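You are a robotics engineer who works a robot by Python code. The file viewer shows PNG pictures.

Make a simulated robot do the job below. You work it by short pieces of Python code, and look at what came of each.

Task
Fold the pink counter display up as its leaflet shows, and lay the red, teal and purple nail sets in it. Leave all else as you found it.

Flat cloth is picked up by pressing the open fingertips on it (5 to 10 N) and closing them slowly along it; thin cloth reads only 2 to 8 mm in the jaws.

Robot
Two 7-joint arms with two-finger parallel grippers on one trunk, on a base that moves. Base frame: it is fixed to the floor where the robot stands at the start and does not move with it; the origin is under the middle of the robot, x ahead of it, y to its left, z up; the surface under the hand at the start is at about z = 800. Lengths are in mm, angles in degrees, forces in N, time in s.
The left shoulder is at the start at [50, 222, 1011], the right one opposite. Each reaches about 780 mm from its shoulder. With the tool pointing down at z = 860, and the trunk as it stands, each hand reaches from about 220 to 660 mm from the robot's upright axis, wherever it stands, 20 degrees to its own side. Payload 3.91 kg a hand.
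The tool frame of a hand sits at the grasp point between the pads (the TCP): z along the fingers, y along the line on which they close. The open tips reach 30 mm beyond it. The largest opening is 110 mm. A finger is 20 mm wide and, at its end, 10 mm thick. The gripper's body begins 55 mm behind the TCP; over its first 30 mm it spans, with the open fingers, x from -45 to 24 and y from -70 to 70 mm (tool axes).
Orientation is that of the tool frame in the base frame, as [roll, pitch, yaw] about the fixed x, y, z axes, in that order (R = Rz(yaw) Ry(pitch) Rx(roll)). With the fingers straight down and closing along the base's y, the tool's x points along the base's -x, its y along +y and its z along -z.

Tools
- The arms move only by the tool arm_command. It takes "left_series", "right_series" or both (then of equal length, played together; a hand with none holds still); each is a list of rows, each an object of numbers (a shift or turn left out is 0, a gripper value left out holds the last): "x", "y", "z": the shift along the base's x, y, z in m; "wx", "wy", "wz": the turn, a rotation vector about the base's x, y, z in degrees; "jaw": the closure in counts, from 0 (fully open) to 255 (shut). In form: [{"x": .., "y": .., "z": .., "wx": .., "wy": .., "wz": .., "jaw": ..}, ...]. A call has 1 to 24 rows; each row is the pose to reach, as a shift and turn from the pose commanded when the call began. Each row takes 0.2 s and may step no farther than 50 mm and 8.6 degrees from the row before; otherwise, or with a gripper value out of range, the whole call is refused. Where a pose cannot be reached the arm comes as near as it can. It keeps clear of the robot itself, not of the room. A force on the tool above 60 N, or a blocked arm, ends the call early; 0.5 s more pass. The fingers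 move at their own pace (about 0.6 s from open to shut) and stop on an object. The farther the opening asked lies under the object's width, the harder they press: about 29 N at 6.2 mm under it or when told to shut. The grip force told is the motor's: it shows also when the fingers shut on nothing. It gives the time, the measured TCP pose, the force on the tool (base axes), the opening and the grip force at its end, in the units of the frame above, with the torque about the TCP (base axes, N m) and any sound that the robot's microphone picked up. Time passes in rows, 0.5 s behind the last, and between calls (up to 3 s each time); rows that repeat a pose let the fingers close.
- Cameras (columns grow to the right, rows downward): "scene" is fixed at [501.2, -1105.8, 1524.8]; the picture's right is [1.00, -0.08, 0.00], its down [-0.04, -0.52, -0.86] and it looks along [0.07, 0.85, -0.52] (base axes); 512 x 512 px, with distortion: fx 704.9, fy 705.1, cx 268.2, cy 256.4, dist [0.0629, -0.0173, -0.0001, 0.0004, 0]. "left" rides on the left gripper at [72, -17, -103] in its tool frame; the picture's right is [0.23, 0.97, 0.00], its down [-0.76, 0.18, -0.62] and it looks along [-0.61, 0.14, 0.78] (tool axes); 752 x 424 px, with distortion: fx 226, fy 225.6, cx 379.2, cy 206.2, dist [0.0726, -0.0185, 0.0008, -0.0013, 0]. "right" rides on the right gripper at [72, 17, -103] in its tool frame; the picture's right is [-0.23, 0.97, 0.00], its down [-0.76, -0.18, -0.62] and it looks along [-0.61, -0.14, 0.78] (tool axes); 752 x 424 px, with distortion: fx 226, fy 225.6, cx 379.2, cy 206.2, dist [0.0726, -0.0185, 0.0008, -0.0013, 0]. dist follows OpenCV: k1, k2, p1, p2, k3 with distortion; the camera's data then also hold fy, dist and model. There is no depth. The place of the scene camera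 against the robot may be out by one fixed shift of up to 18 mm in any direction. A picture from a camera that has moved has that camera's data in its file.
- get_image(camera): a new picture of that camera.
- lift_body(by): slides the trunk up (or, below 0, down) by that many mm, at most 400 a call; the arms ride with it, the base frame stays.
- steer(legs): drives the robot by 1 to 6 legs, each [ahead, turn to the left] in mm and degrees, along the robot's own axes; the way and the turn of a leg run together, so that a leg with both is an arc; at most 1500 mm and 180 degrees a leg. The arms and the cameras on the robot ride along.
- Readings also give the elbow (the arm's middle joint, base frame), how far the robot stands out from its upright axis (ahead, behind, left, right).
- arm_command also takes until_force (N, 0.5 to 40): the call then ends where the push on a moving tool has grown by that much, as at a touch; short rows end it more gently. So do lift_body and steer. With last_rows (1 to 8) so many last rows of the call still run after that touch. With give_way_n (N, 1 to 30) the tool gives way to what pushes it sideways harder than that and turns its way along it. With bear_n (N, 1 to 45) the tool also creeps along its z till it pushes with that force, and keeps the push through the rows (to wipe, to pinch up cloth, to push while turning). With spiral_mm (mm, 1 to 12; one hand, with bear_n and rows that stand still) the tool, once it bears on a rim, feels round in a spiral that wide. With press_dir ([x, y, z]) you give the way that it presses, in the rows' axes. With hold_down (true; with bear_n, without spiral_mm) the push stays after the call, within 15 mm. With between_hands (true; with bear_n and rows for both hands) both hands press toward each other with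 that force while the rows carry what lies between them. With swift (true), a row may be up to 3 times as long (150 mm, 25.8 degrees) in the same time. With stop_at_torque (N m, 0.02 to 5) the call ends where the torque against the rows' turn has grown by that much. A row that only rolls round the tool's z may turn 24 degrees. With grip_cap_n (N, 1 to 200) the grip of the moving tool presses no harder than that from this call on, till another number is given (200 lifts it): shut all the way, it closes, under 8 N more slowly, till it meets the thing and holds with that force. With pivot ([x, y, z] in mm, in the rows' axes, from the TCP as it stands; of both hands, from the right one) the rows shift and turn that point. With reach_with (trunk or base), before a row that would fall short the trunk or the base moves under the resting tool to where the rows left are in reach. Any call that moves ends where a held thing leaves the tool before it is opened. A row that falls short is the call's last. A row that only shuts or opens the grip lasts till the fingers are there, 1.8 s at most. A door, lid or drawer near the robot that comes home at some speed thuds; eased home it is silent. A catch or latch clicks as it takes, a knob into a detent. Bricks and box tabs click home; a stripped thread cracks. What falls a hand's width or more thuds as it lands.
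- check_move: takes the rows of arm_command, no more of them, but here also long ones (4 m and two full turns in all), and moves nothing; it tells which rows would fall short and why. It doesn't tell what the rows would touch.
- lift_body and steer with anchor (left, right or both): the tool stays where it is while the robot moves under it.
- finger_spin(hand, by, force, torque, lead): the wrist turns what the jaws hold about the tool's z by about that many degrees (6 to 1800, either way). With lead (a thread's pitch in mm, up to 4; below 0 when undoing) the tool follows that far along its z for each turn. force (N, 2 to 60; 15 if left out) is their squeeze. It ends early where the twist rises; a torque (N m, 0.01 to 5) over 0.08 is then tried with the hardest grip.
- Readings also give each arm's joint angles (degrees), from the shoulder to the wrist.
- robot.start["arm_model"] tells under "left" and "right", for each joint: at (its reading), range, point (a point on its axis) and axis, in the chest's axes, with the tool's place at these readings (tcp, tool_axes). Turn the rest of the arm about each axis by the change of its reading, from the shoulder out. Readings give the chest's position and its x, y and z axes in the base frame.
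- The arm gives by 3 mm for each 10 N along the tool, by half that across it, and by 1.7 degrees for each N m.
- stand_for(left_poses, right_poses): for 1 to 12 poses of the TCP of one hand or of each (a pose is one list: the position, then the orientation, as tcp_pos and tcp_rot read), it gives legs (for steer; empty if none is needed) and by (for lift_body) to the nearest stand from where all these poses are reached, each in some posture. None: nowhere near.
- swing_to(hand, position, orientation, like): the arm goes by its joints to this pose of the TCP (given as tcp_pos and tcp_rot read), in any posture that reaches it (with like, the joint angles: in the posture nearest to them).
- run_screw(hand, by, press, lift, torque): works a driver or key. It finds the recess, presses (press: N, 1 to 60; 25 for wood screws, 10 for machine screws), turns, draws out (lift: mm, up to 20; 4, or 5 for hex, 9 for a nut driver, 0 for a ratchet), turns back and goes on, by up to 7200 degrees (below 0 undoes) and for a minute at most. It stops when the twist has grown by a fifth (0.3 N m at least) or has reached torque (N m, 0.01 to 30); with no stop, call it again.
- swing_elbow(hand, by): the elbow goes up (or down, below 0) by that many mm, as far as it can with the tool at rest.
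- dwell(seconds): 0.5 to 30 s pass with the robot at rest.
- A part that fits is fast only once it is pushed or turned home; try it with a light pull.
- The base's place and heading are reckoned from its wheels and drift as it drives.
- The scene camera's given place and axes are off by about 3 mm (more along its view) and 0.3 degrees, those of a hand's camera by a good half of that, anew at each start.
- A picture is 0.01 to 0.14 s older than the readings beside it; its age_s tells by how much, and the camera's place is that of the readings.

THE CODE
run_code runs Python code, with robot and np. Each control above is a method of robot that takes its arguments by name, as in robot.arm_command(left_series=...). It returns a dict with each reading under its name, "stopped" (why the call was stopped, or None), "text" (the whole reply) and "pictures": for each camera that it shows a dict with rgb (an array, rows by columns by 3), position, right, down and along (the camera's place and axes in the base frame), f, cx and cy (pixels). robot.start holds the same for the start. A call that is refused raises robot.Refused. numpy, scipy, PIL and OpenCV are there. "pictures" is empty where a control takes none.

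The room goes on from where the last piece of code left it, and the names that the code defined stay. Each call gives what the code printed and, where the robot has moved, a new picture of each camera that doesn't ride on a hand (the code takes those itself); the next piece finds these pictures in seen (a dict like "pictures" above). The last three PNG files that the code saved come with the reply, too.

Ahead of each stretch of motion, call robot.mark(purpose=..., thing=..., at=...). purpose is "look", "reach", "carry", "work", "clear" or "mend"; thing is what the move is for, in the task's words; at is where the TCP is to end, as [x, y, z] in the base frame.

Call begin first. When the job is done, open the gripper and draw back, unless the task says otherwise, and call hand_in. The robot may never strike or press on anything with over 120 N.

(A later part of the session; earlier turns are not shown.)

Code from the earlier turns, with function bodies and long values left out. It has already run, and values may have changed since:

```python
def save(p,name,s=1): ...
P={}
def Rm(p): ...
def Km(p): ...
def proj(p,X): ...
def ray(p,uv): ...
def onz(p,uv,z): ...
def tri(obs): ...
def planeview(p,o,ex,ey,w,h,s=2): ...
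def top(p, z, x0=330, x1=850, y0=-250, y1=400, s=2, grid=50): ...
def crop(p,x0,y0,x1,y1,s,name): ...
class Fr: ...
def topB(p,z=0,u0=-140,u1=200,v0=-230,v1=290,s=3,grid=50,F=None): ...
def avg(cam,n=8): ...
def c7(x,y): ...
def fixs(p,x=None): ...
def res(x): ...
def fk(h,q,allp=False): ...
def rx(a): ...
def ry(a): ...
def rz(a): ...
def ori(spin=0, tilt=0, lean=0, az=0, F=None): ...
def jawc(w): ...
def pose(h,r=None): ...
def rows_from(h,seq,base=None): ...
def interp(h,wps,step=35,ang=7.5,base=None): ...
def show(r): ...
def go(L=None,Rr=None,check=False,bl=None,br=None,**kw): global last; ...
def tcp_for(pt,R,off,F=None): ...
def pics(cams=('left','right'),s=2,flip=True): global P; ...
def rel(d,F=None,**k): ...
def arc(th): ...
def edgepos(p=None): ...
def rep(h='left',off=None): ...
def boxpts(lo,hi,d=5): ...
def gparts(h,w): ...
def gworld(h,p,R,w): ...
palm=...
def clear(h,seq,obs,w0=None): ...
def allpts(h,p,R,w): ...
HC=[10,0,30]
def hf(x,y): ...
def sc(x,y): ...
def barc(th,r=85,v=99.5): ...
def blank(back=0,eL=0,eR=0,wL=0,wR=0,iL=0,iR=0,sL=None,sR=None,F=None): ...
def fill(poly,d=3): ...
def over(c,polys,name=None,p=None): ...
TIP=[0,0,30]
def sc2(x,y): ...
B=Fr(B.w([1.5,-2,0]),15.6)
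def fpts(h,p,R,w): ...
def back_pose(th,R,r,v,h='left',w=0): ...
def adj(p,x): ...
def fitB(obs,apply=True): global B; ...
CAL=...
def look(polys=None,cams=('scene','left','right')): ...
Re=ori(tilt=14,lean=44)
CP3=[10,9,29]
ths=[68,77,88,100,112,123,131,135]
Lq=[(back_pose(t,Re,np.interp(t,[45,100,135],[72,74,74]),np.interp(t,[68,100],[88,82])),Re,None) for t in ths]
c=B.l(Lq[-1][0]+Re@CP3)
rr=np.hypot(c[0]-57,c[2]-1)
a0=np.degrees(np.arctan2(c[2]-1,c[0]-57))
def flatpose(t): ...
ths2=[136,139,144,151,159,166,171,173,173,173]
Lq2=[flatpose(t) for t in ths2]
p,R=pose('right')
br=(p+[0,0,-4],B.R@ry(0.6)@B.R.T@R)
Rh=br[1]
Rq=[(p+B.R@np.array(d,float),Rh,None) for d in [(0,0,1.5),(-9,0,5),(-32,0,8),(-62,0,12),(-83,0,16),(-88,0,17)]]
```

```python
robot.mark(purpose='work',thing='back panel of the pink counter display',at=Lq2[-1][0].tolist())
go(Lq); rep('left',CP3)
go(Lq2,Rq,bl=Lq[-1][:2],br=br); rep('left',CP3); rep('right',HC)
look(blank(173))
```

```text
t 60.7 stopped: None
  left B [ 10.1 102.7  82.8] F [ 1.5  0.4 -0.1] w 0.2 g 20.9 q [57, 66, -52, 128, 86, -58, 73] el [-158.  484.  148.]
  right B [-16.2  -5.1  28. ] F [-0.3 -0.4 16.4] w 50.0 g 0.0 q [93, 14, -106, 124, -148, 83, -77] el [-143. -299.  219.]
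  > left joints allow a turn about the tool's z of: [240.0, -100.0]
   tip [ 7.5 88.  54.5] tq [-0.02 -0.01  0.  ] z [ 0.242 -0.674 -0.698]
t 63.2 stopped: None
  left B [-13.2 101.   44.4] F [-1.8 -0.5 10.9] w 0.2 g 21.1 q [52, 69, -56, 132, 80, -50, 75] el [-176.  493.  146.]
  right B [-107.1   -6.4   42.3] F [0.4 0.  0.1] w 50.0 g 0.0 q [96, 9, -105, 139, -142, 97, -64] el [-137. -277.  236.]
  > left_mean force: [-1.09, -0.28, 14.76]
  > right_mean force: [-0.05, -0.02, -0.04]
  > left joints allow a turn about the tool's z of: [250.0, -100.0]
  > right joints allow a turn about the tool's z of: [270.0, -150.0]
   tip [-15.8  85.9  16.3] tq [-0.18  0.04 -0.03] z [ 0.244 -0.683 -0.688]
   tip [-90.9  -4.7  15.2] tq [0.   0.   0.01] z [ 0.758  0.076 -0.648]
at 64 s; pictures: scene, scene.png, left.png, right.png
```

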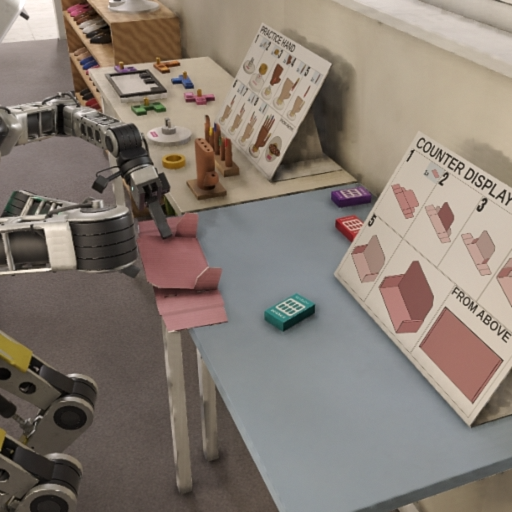

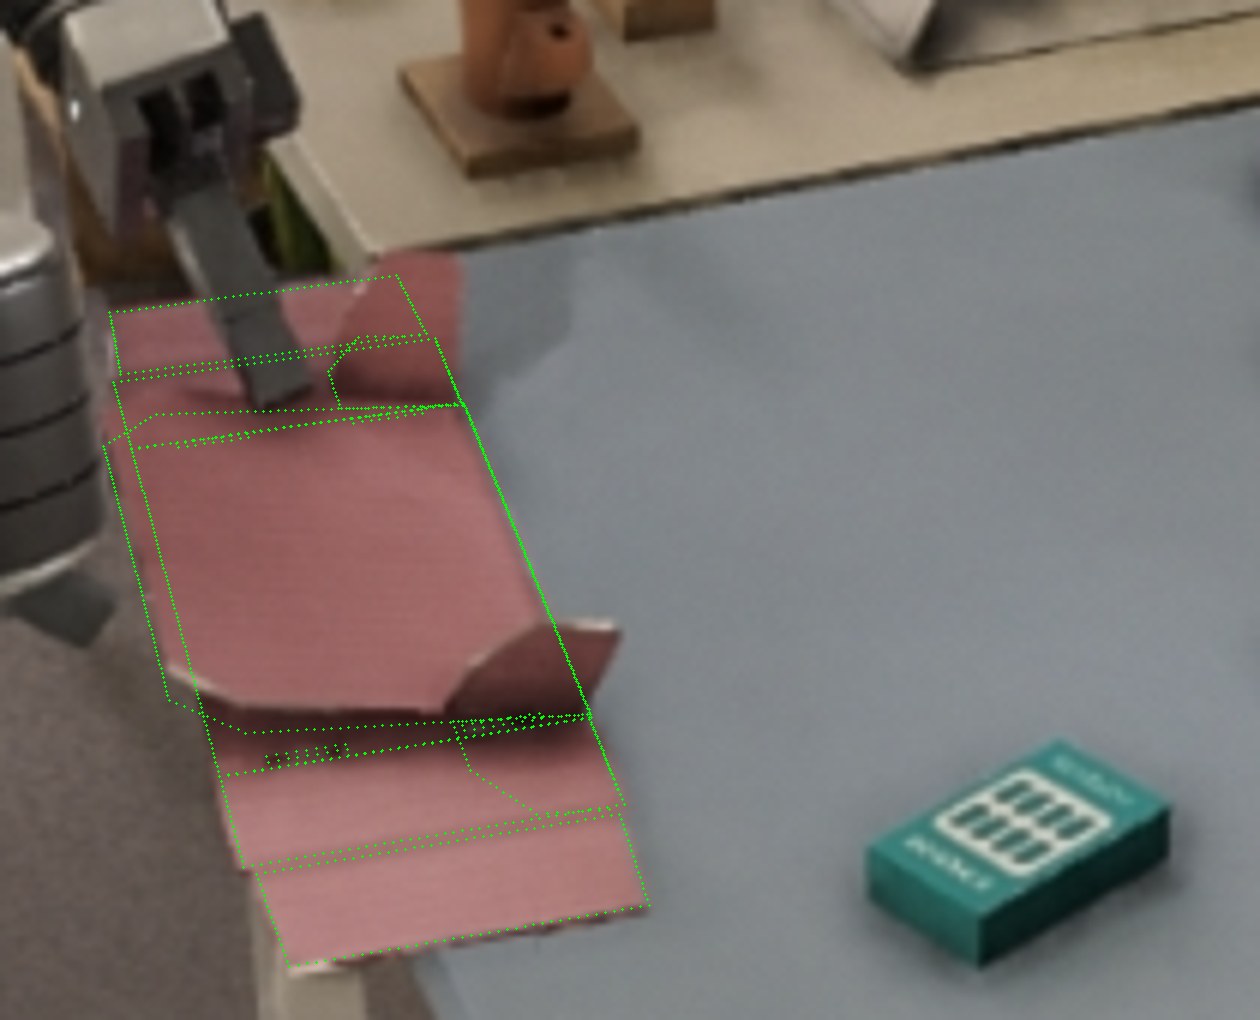

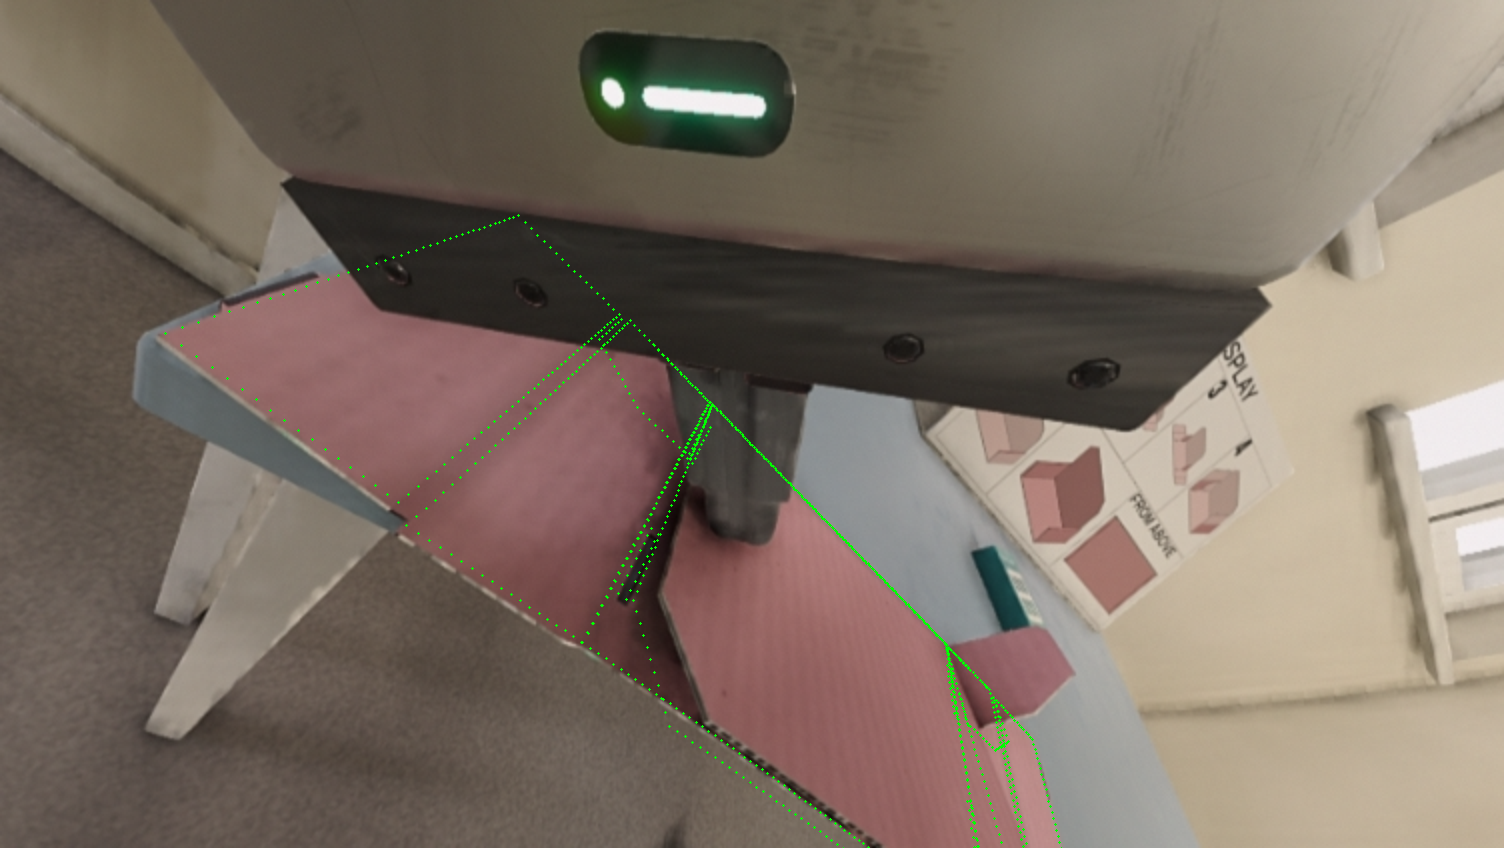

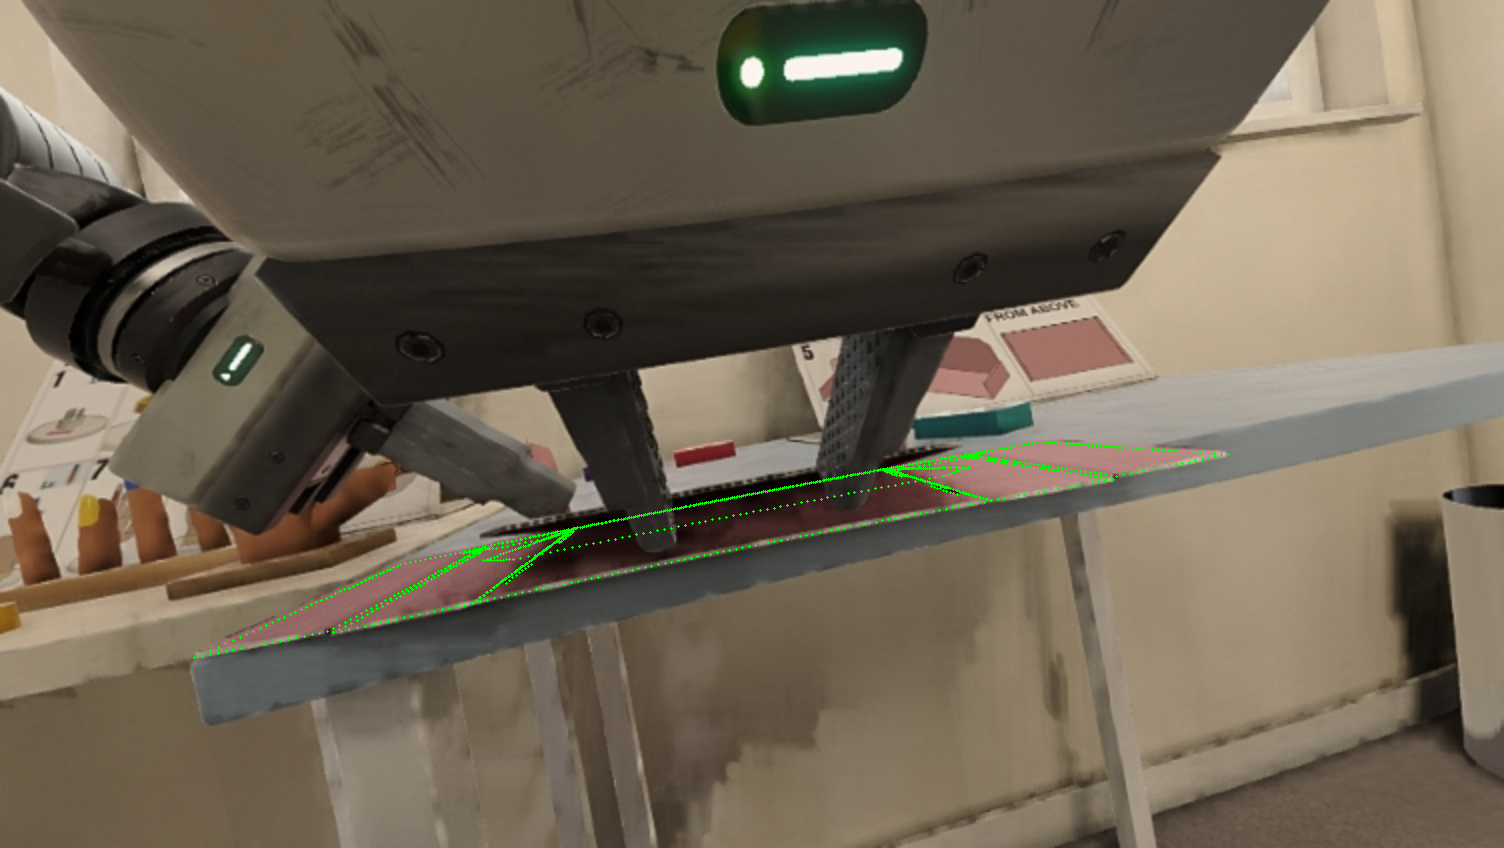

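```python
ths3=[169,163,156,149,143,139,137,136]
Lq3=[flatpose(t) for t in ths3]
Rh=ori(tilt=50)
p,R=pose('right')
Rq=interp('right',[(p,R,None,2),(tcp_for([-55,-10,12],Rh,HC),Rh,None,2),(tcp_for([-8,-10,7],Rh,HC),Rh,None,2),(tcp_for([-5,-10,1],Rh,HC),Rh,None,2)])
for t,q in zip(ths3,Rq):
    print(t,end=' '); clear('right',[q],{'back':fill(blank(t)['back'])})
robot.mark(purpose='reach',thing='pink counter display',at=Rq[-1][0].tolist())
go(Lq3,Rq,bl=Lq2[-1][:2]); rep('left',CP3); rep('right',HC)
r=robot.arm_command(right_series=[dict(z=0)]*2,bear_n=18,press_dir=[0,0,-1],hold_down=True); last=r; show(r); rep('right',HC)
look(blank(136))
```

```text
169 {'f+/back': (15.1, 0), 'f-/back': (9.7, 0)}
163 {'f+/back': (18.7, 0), 'f-/back': (13.6, 0)}
156 {'f+/back': (20.1, 0), 'f-/back': (18.2, 0)}
149 {'f+/back': (24.1, 0), 'f-/back': (24.1, 0)}
143 {'f+/back': (24.0, 0), 'f+/table': (9.5, 0), 'f-/back': (24.0, 0), 'f-/table': (9.5, 0), 'body/back': (34.2, 0)}
139 {'f+/back': (18.3, 0), 'f+/table': (7.0, 0), 'f-/back': (18.3, 0), 'f-/table': (7.0, 0), 'body/back': (14.1, 0)}
137 {'f+/back': (21.4, 0), 'f+/table': (4.0, 0), 'f-/back': (21.3, 0), 'f-/table': (4.0, 0), 'body/back': (15.1, 0)}
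136 {'f+/back': (23.3, 0), 'f+/table': (1.0, 0), 'f-/back': (23.3, 0), 'f-/table': (1.0, 0), 'body/back': (16.4, 0)}
t 66.4 stopped: None
  left B [ 10.  102.1  81. ] F [0.6 0.3 0.3] w 0.2 g 21.7 q [58, 66, -53, 128, 86, -58, 74] el [-156.  485.  150.]
  right B [-19.3 -10.2  28.1] F [-0.3 -0.   4.9] w 50.0 g 0.1 q [96, 11, -107, 123, -143, 87, -71] el [-135. -284.  231.]
  > left joints allow a turn about the tool's z of: [240.0, -100.0]
  > right joints allow a turn about the tool's z of: [270.0, -140.0]
   tip [ 7.3 87.4 52.7] tq [0.03 0.   0.01] z [ 0.241 -0.673 -0.7  ]
   tip [ -2.6 -10.3   1.3] tq [-0.02 -0.06 -0.03] z [ 0.771 -0.001 -0.637]
t 67.1 stopped: None
  left B [  9.7 102.   80.9] F [ 1.7 -0.  -0.1] w 0.2 g 20.9 q [58, 66, -53, 128, 86, -58, 74] el [-156.  483.  149.]
  right B [-19.3  -9.5  26.8] F [ 0.4  0.2 15.9] w 50.0 g 0.0 q [96, 11, -108, 123, -144, 88, -70] el [-138. -282.  232.]
  > left_mean force: [0.19, 0.4, 0.08]
  > right_mean force: [0.24, 0.14, 12.39]
  > right joints allow a turn about the tool's z of: [270.0, -140.0]
   tip [-2.1 -9.6  0.2] tq [-0.03 -0.28  0.02] z [ 0.78  -0.005 -0.625]
at 67 s; pictures: scene, scene.png, left.png, right.png
```

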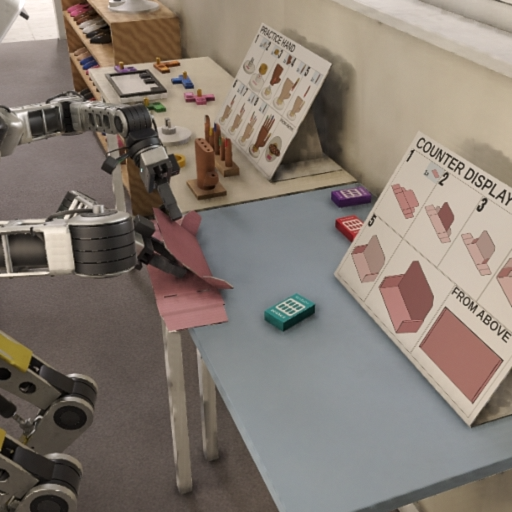

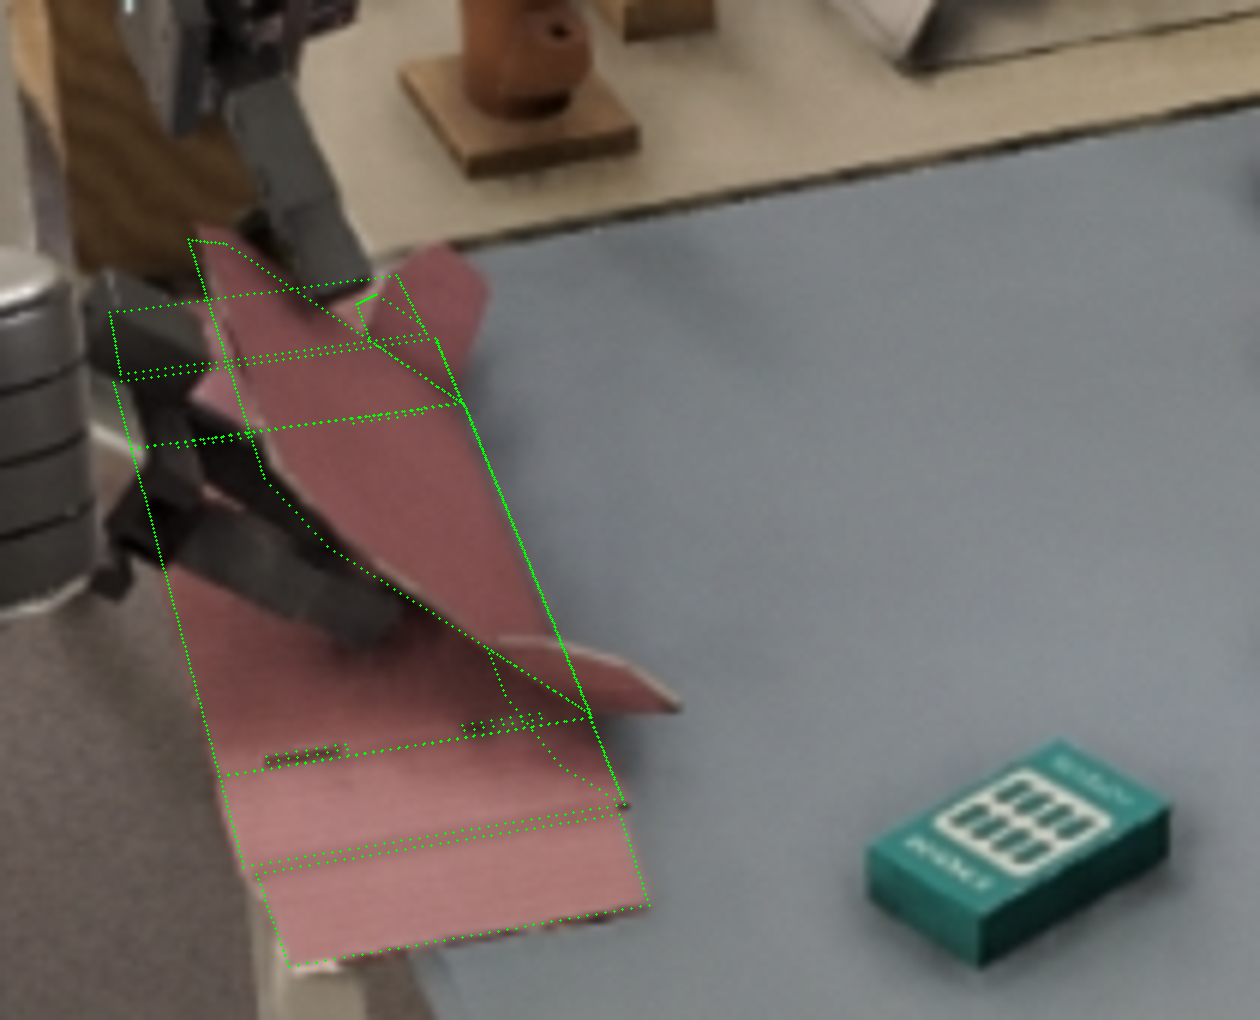

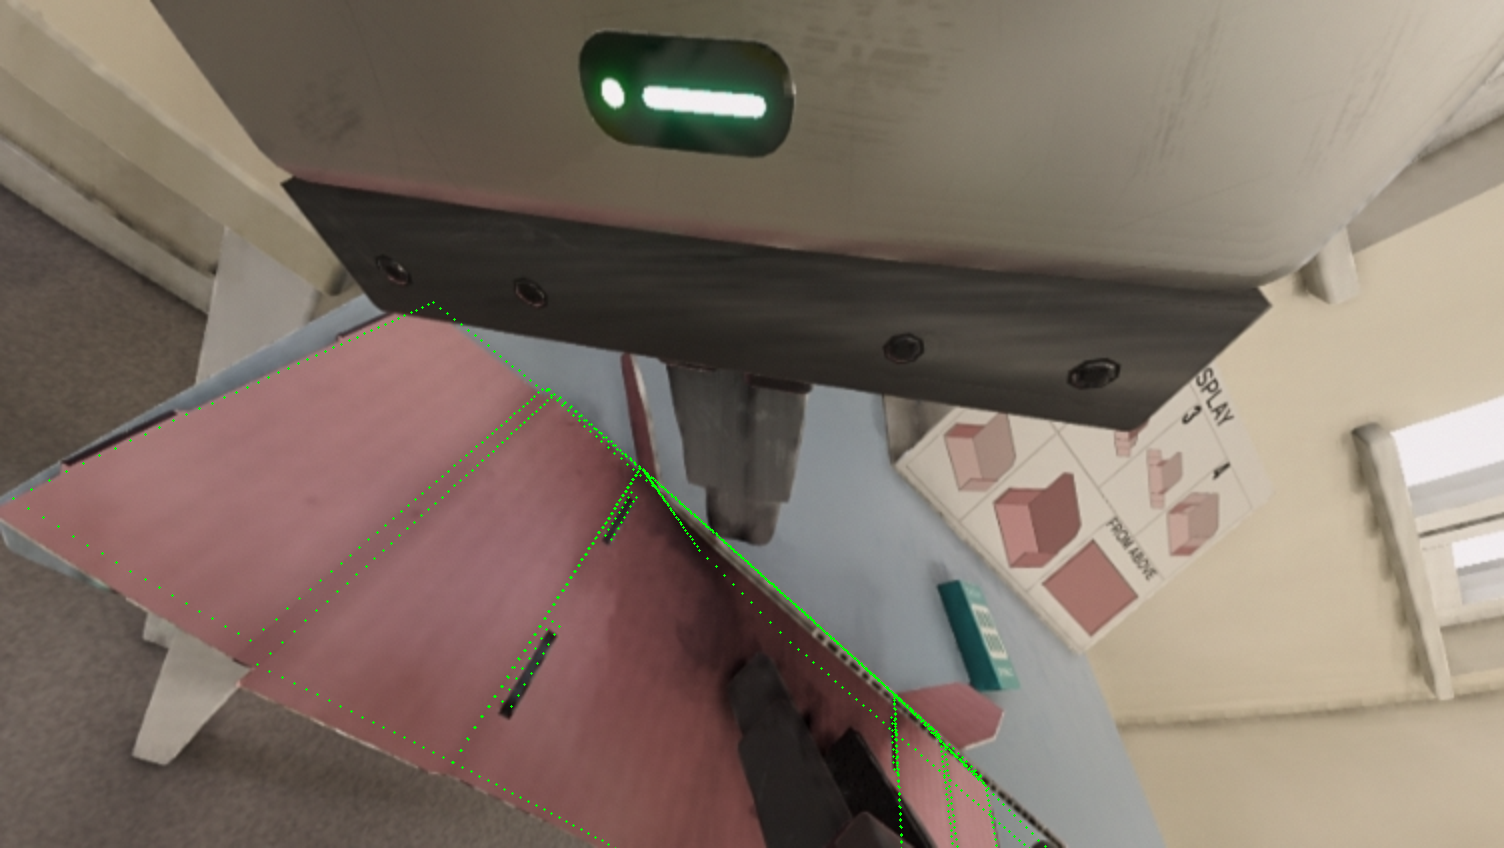

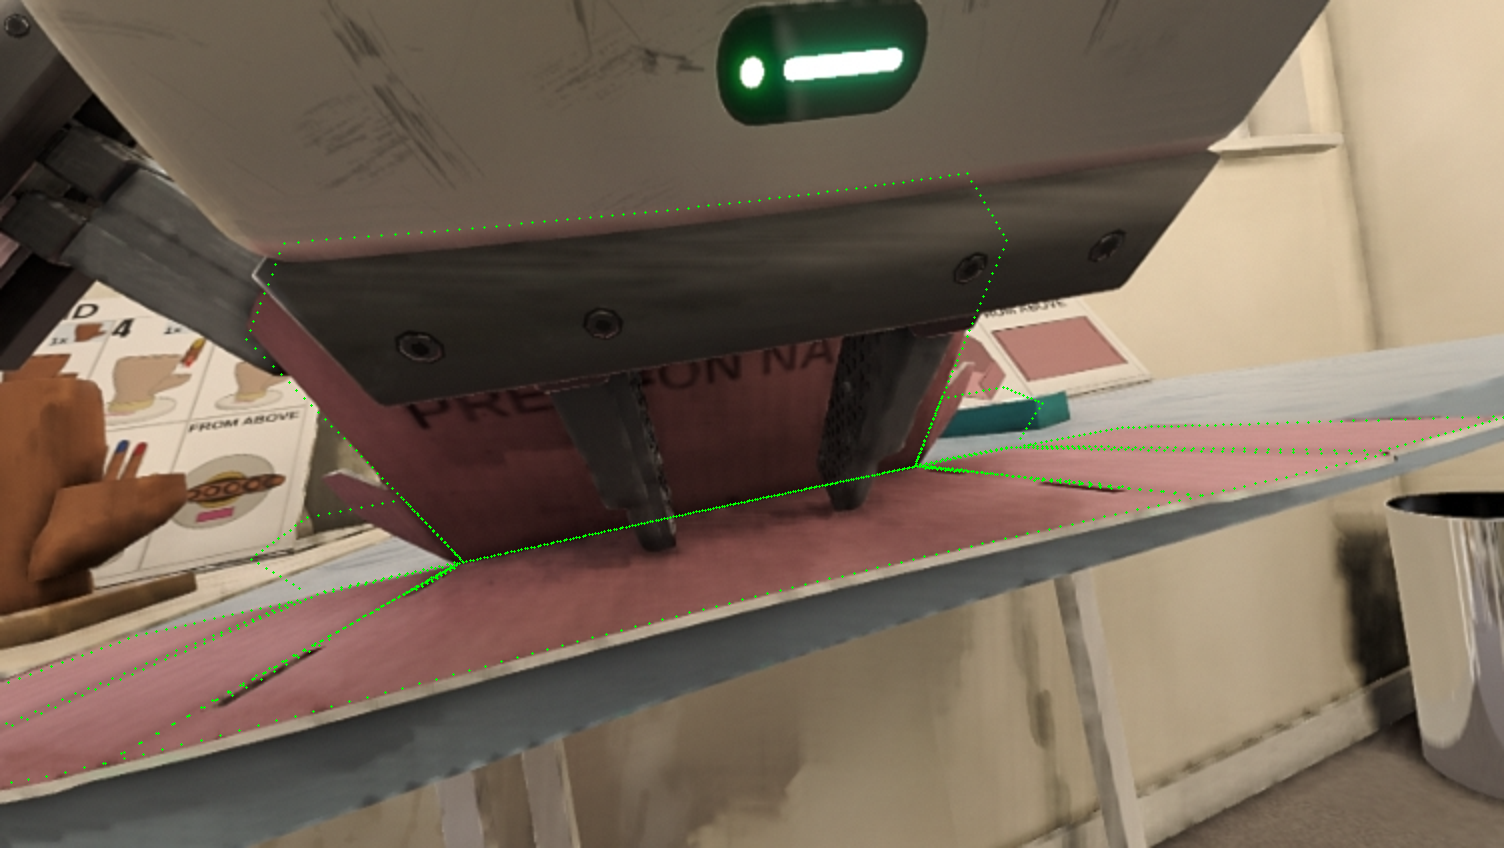

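```python
Lq=[(back_pose(t,Re,np.interp(t,[80,100,135],[82,78,74]),np.interp(t,[78,100],[88,83])),Re,None) for t in [130,121,111,101,92,85,80,78]]
robot.mark(purpose='work',thing='back panel of the pink counter display',at=Lq[-1][0].tolist())
go(Lq); rep('left',TIP)
look(blank(90,-45,-55))
```

```text
t 69.1 stopped: None
  left B [ 91.2 110.1  93.4] F [-0.8 -0.5  0.3] w 0.2 g 21.4 q [63, 57, -52, 108, 92, -64, 60] el [-124.  453.  136.]
  right B [-19.4  -9.6  26.7] F [-1.1  0.1 17.1] w 50.0 g 0.1 q [96, 11, -108, 123, -145, 88, -70] el [-138. -282.  232.]
  > left joints allow a turn about the tool's z of: [230.0, -110.0]
   tip [98.4 89.9 72.4] tq [-0.02 -0.02  0.02] z [ 0.241 -0.674 -0.698]
at 69 s; pictures: scene, scene.png, left.png, right.png
```

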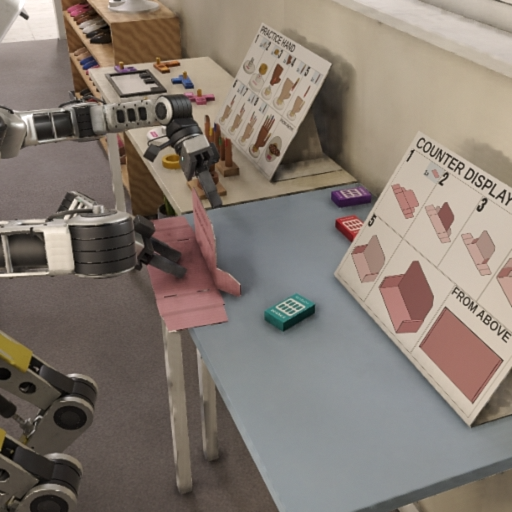

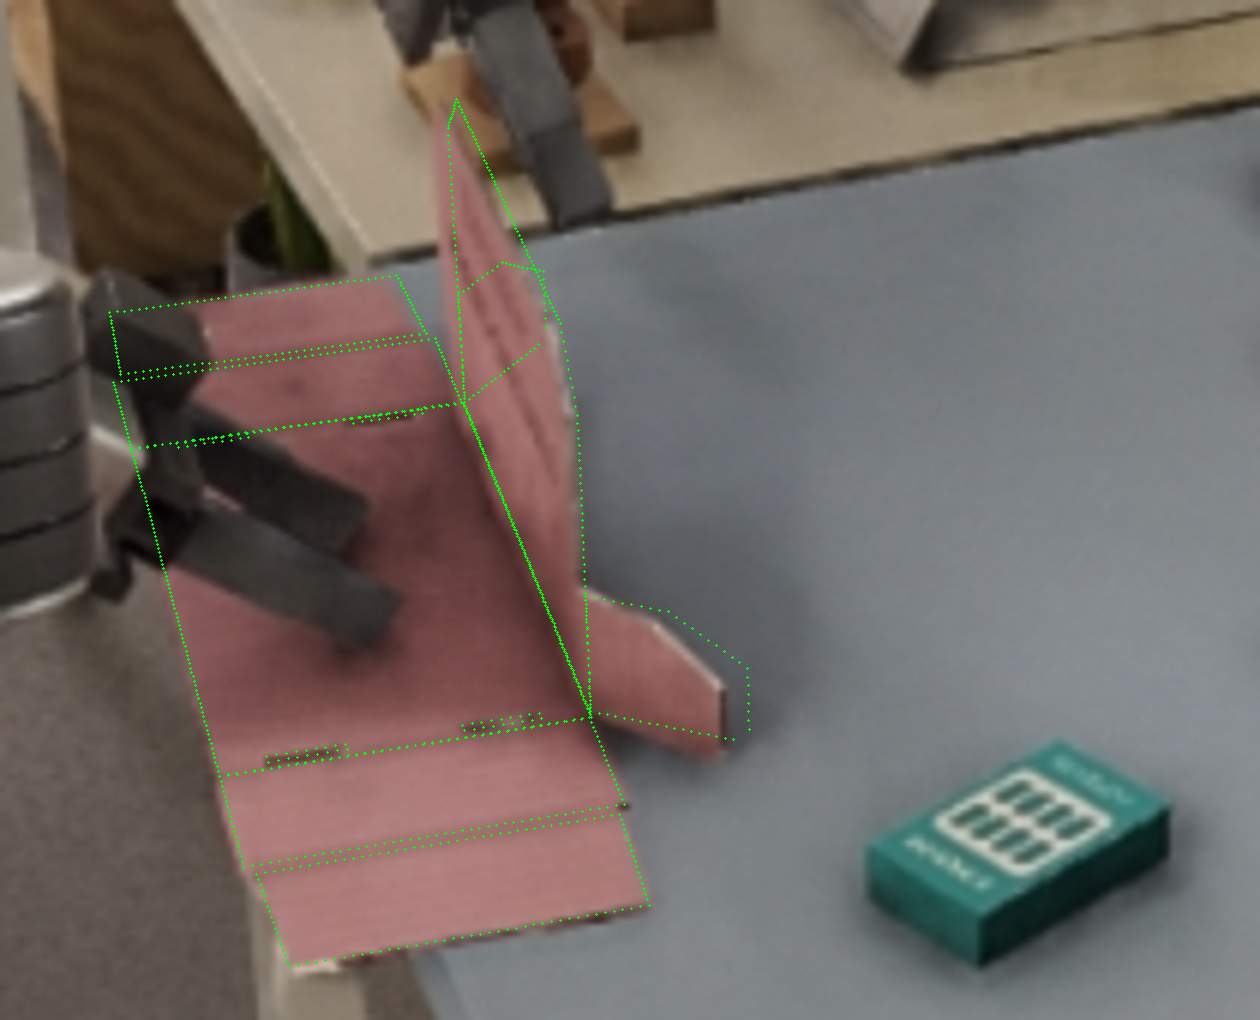

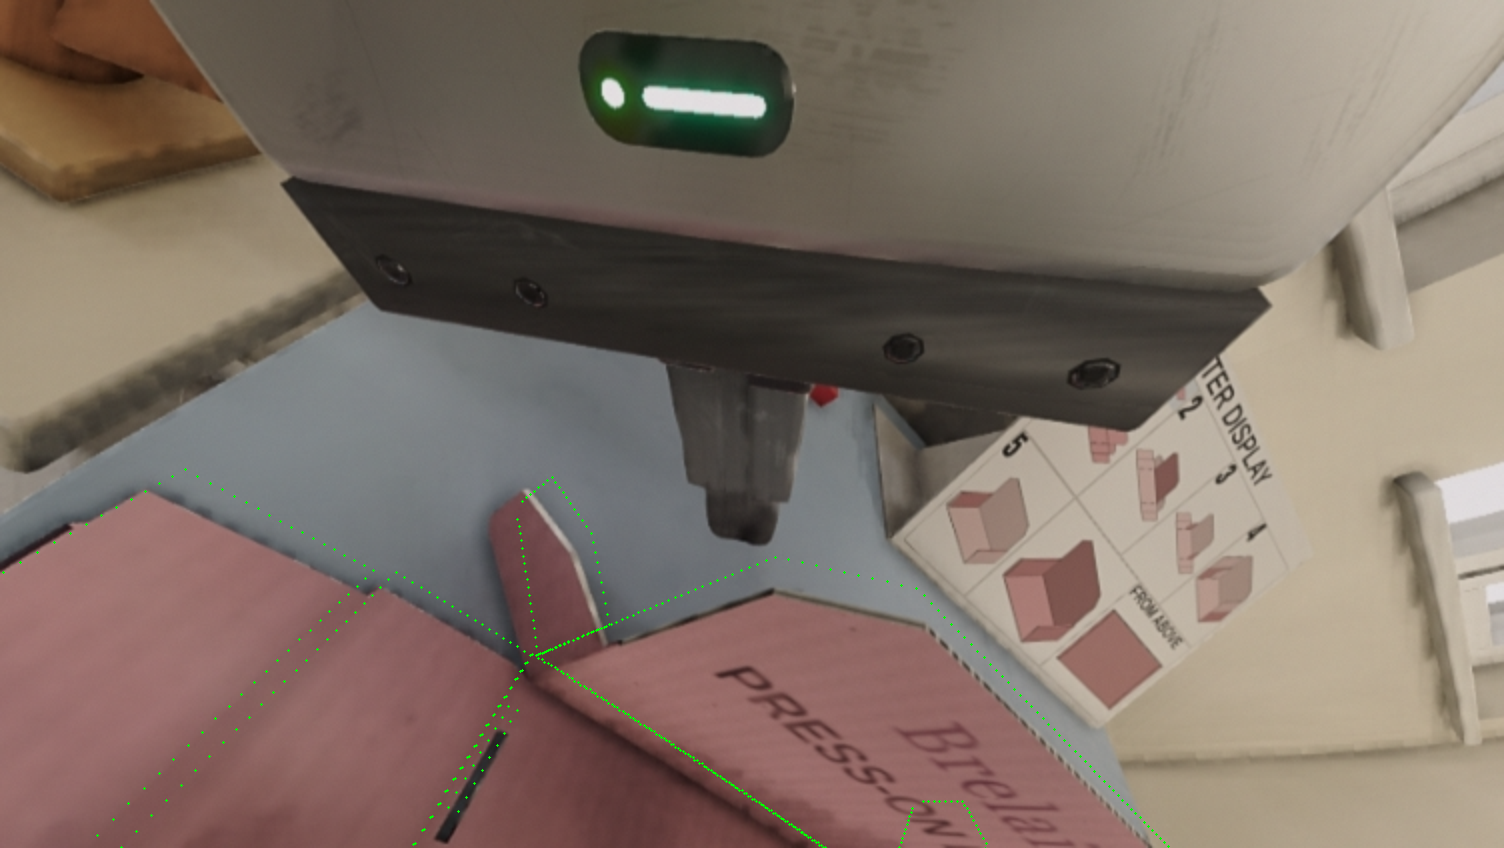

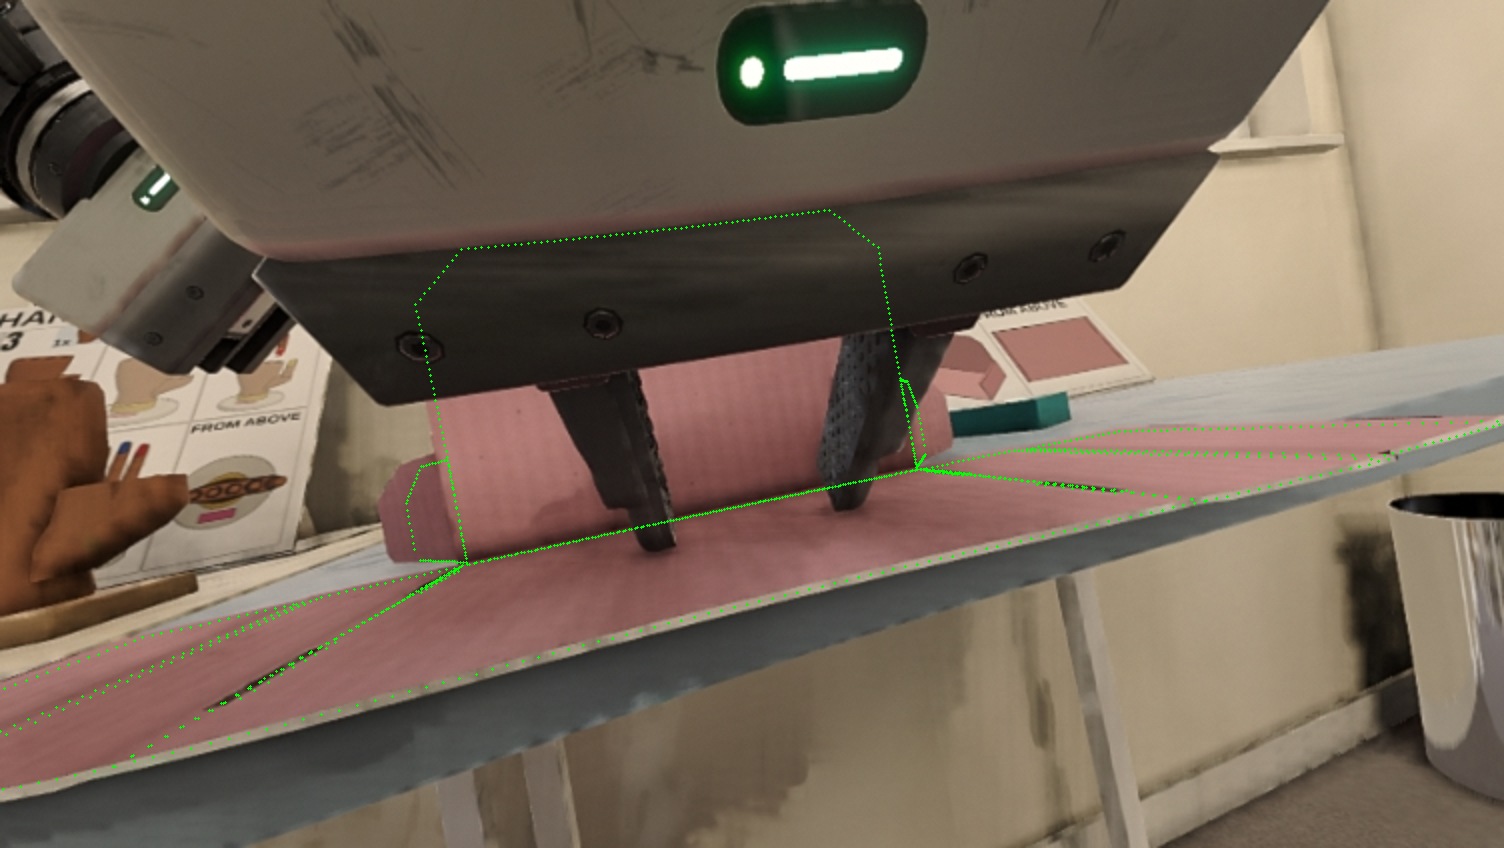

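```python
obs=[('left',(18,97.5,2),hf(443,839)),('left',(42,97.5,2),hf(502,735)),('left',(52,200,2),hf(146,490)),('left',(56.5,149,2),hf(385,588)),
('right',(-42,97.5,2),hf(213,707)),('right',(-18,97.5,2),hf(318,648)),('right',(-42,-97.5,2),hf(1118,490)),('right',(-18,-97.5,2),hf(1040,483)),
('scene',(-52,-200,2),sc2(293,966)),('scene',(52,-200,2),sc2(648,905)),('scene',(-30,-97.5,2),sc2(305,757))]
cc=fitB(obs)
def ear_angle(h,p,R,s,w=0):
    f=fpts(h,p,R,w); du=57.3-f[:,0]; dv=s*f[:,1]-99.5; r=np.hypot(du,dv)
    ok=(r<52)&(f[:,2]<np.interp(r,[27,52],[44,29]))
    an=np.degrees(np.arctan2(du,dv)); an=np.where(an<-150,an+360,an)
    if not ok.any(): return None,None
    i=np.argmax(np.where(ok,an,-999)); return an[i],(round(r[i]),round(f[i,2]))
def ear_pose(e,R,r,z,h='left'):
    s=1 if h=='left' else -1; a=e-20
    for _ in range(8):
        p=tcp_for([57.3-r*np.sin(np.radians(a)),s*(99.5+r*np.cos(np.radians(a))),z],R,TIP)
        an,c=ear_angle(h,p,R,s); a+=(e-1.2-an)*0.9
    return p,c
def earR(e,s=1): return ori(tilt=np.interp(e,[-50,40,160],[8,10,26]),lean=s*np.interp(e,[-50,40,160],[36,38,42]))
es=[-50,-38,-22,-8,4,16,32,50,68,86,104,121,137,150,159,163,163]
Eq=[]
for e in es:
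    R=earR(e); p,c=ear_pose(e,R,np.interp(e,[-50,0,60],[40,36,39]),19); Eq.append((p,R,None))
    print(e,B.l(p+R@TIP).round(),c)
R=Eq[0][1]
Lq=interp('left',[(Eq[0][0]+B.R@[3,-2,22],R,None,2)])+Eq
bp=blank(94,-36,-40)
clear('left',Lq[:3],{'ear':fill(bp['earL'])})
clear('left',Lq,{'palm':palm,'back':fill(bp['back']),'R':allpts('right',*pose('right'),50)})
go(Lq,check=True)
```

```text
dB [-2.75 -0.63  1.01] rms 1.27 {'left': [1.49, 0.72, 1.56, 0.03, -0.06, 0.1], 'right': [-1.17, -0.17, -1.25, -0.04, -0.07, -0.11], 'scene': [0.11, -0.46, -0.31, 0.0, -0.0, -0.0]}
T [-104.7  -51.9    0. ] yaw 12.57
-50 [89. 76. 19.] (21, 42)
-38 [96. 97. 19.] (39, 35)
-22 [ 90. 118.  19.] (50, 27)
-8 [ 79. 129.  19.] (51, 29)
4 [ 68. 134.  19.] (35, 38)
16 [ 60. 136.  19.] (37, 36)
32 [ 51. 137.  19.] (32, 24)
50 [ 39. 134.  19.] (37, 24)
68 [ 29. 126.  19.] (42, 24)
86 [ 21. 114.  19.] (46, 24)
104 [18. 99. 19.] (30, 29)
121 [20. 89. 19.] (33, 29)
137 [24. 80. 19.] (35, 29)
150 [29. 73. 19.] (37, 29)
159 [34. 69. 19.] (39, 30)
163 [36. 67. 19.] (40, 30)
163 [36. 67. 19.] (40, 30)
{'f+/ear': (5.1, 2), 'f+/table': (11.3, 2), 'f-/ear': (17.7, 2), 'f-/table': (18.2, 2), 'body/ear': (34.9, 2)}
{'f+/back': (11.0, 18), 'f+/R': (40.1, 18), 'f+/table': (8.3, 16), 'f-/back': (10.5, 18), 'f-/R': (32.8, 18), 'f-/table': (16.1, 17), 'body/palm': (30.2, 4), 'body/back': (3.2, 2), 'body/R': (38.7, 16), 'body/table': (29.8, 17), 'cam/back': (29.4, 2), 'cam/R': (27.6, 17)}
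every row is in reach
at 69 s; pictures: scene
```

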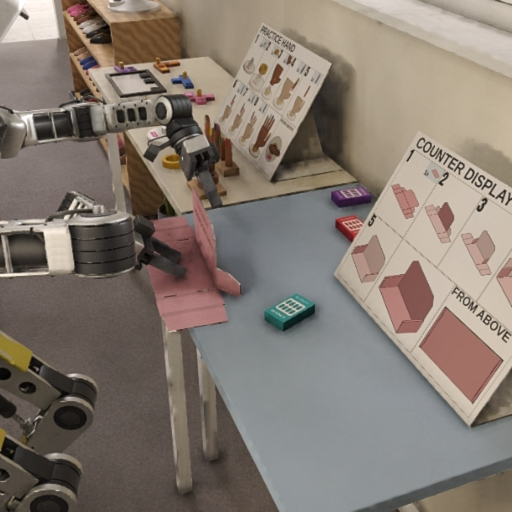

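```python
R=Eq[1][1]
Lq=interp('left',[(tcp_for([106,97,45],R,TIP),ori(tilt=11,lean=40),None,1),(tcp_for([104,101,21],R,TIP),R,None,2)])+Eq[2:]
clear('left',Lq[:3],{'ear':fill(bp['earL'])})
clear('left',Lq,{'palm':palm,'back':fill(bp['back']),'R':allpts('right',*pose('right'),50)})
robot.mark(purpose='work',thing='left ear of the pink counter display',at=Lq[-1][0].tolist())
go(Lq); rep('left',TIP); rep('right',HC)
look(blank(92,163,-40))
```

```text
{'f+/ear': (8.1, 2), 'f+/table': (13.3, 2), 'f-/ear': (17.6, 2), 'f-/table': (20.2, 2)}
{'f+/back': (11.0, 17), 'f+/R': (40.1, 17), 'f+/table': (8.3, 15), 'f-/back': (10.5, 17), 'f-/R': (32.8, 17), 'f-/table': (16.1, 16), 'body/palm': (30.2, 3), 'body/back': (21.8, 2), 'body/R': (38.7, 15), 'body/table': (29.8, 16), 'cam/back': (44.2, 2), 'cam/R': (27.6, 16)}
t 72.9 stopped: None
  left B [21.6 84.4 38.8] F [-0.7  0.7  0.1] w 0.2 g 21.4 q [51, 61, -57, 133, 54, -56, 93] el [-142.  475.  115.]
  right B [-16.5  -8.5  26.7] F [ 0.5 -0.6 18.4] w 50.0 g 0.0 q [95, 11, -108, 123, -145, 88, -70] el [-141. -278.  234.]
  > left joints allow a turn about the tool's z of: [310.0, -130.0]
   tip [34.8 66.3 18.8] tq [0.01 0.06 0.01] z [ 0.442 -0.602 -0.665]
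   tip [ 0.9 -8.9  0.3] tq [-0.09 -0.33 -0.04] z [ 0.786 -0.02  -0.618]
at 73 s; pictures: scene, scene.png, left.png, right.png
```

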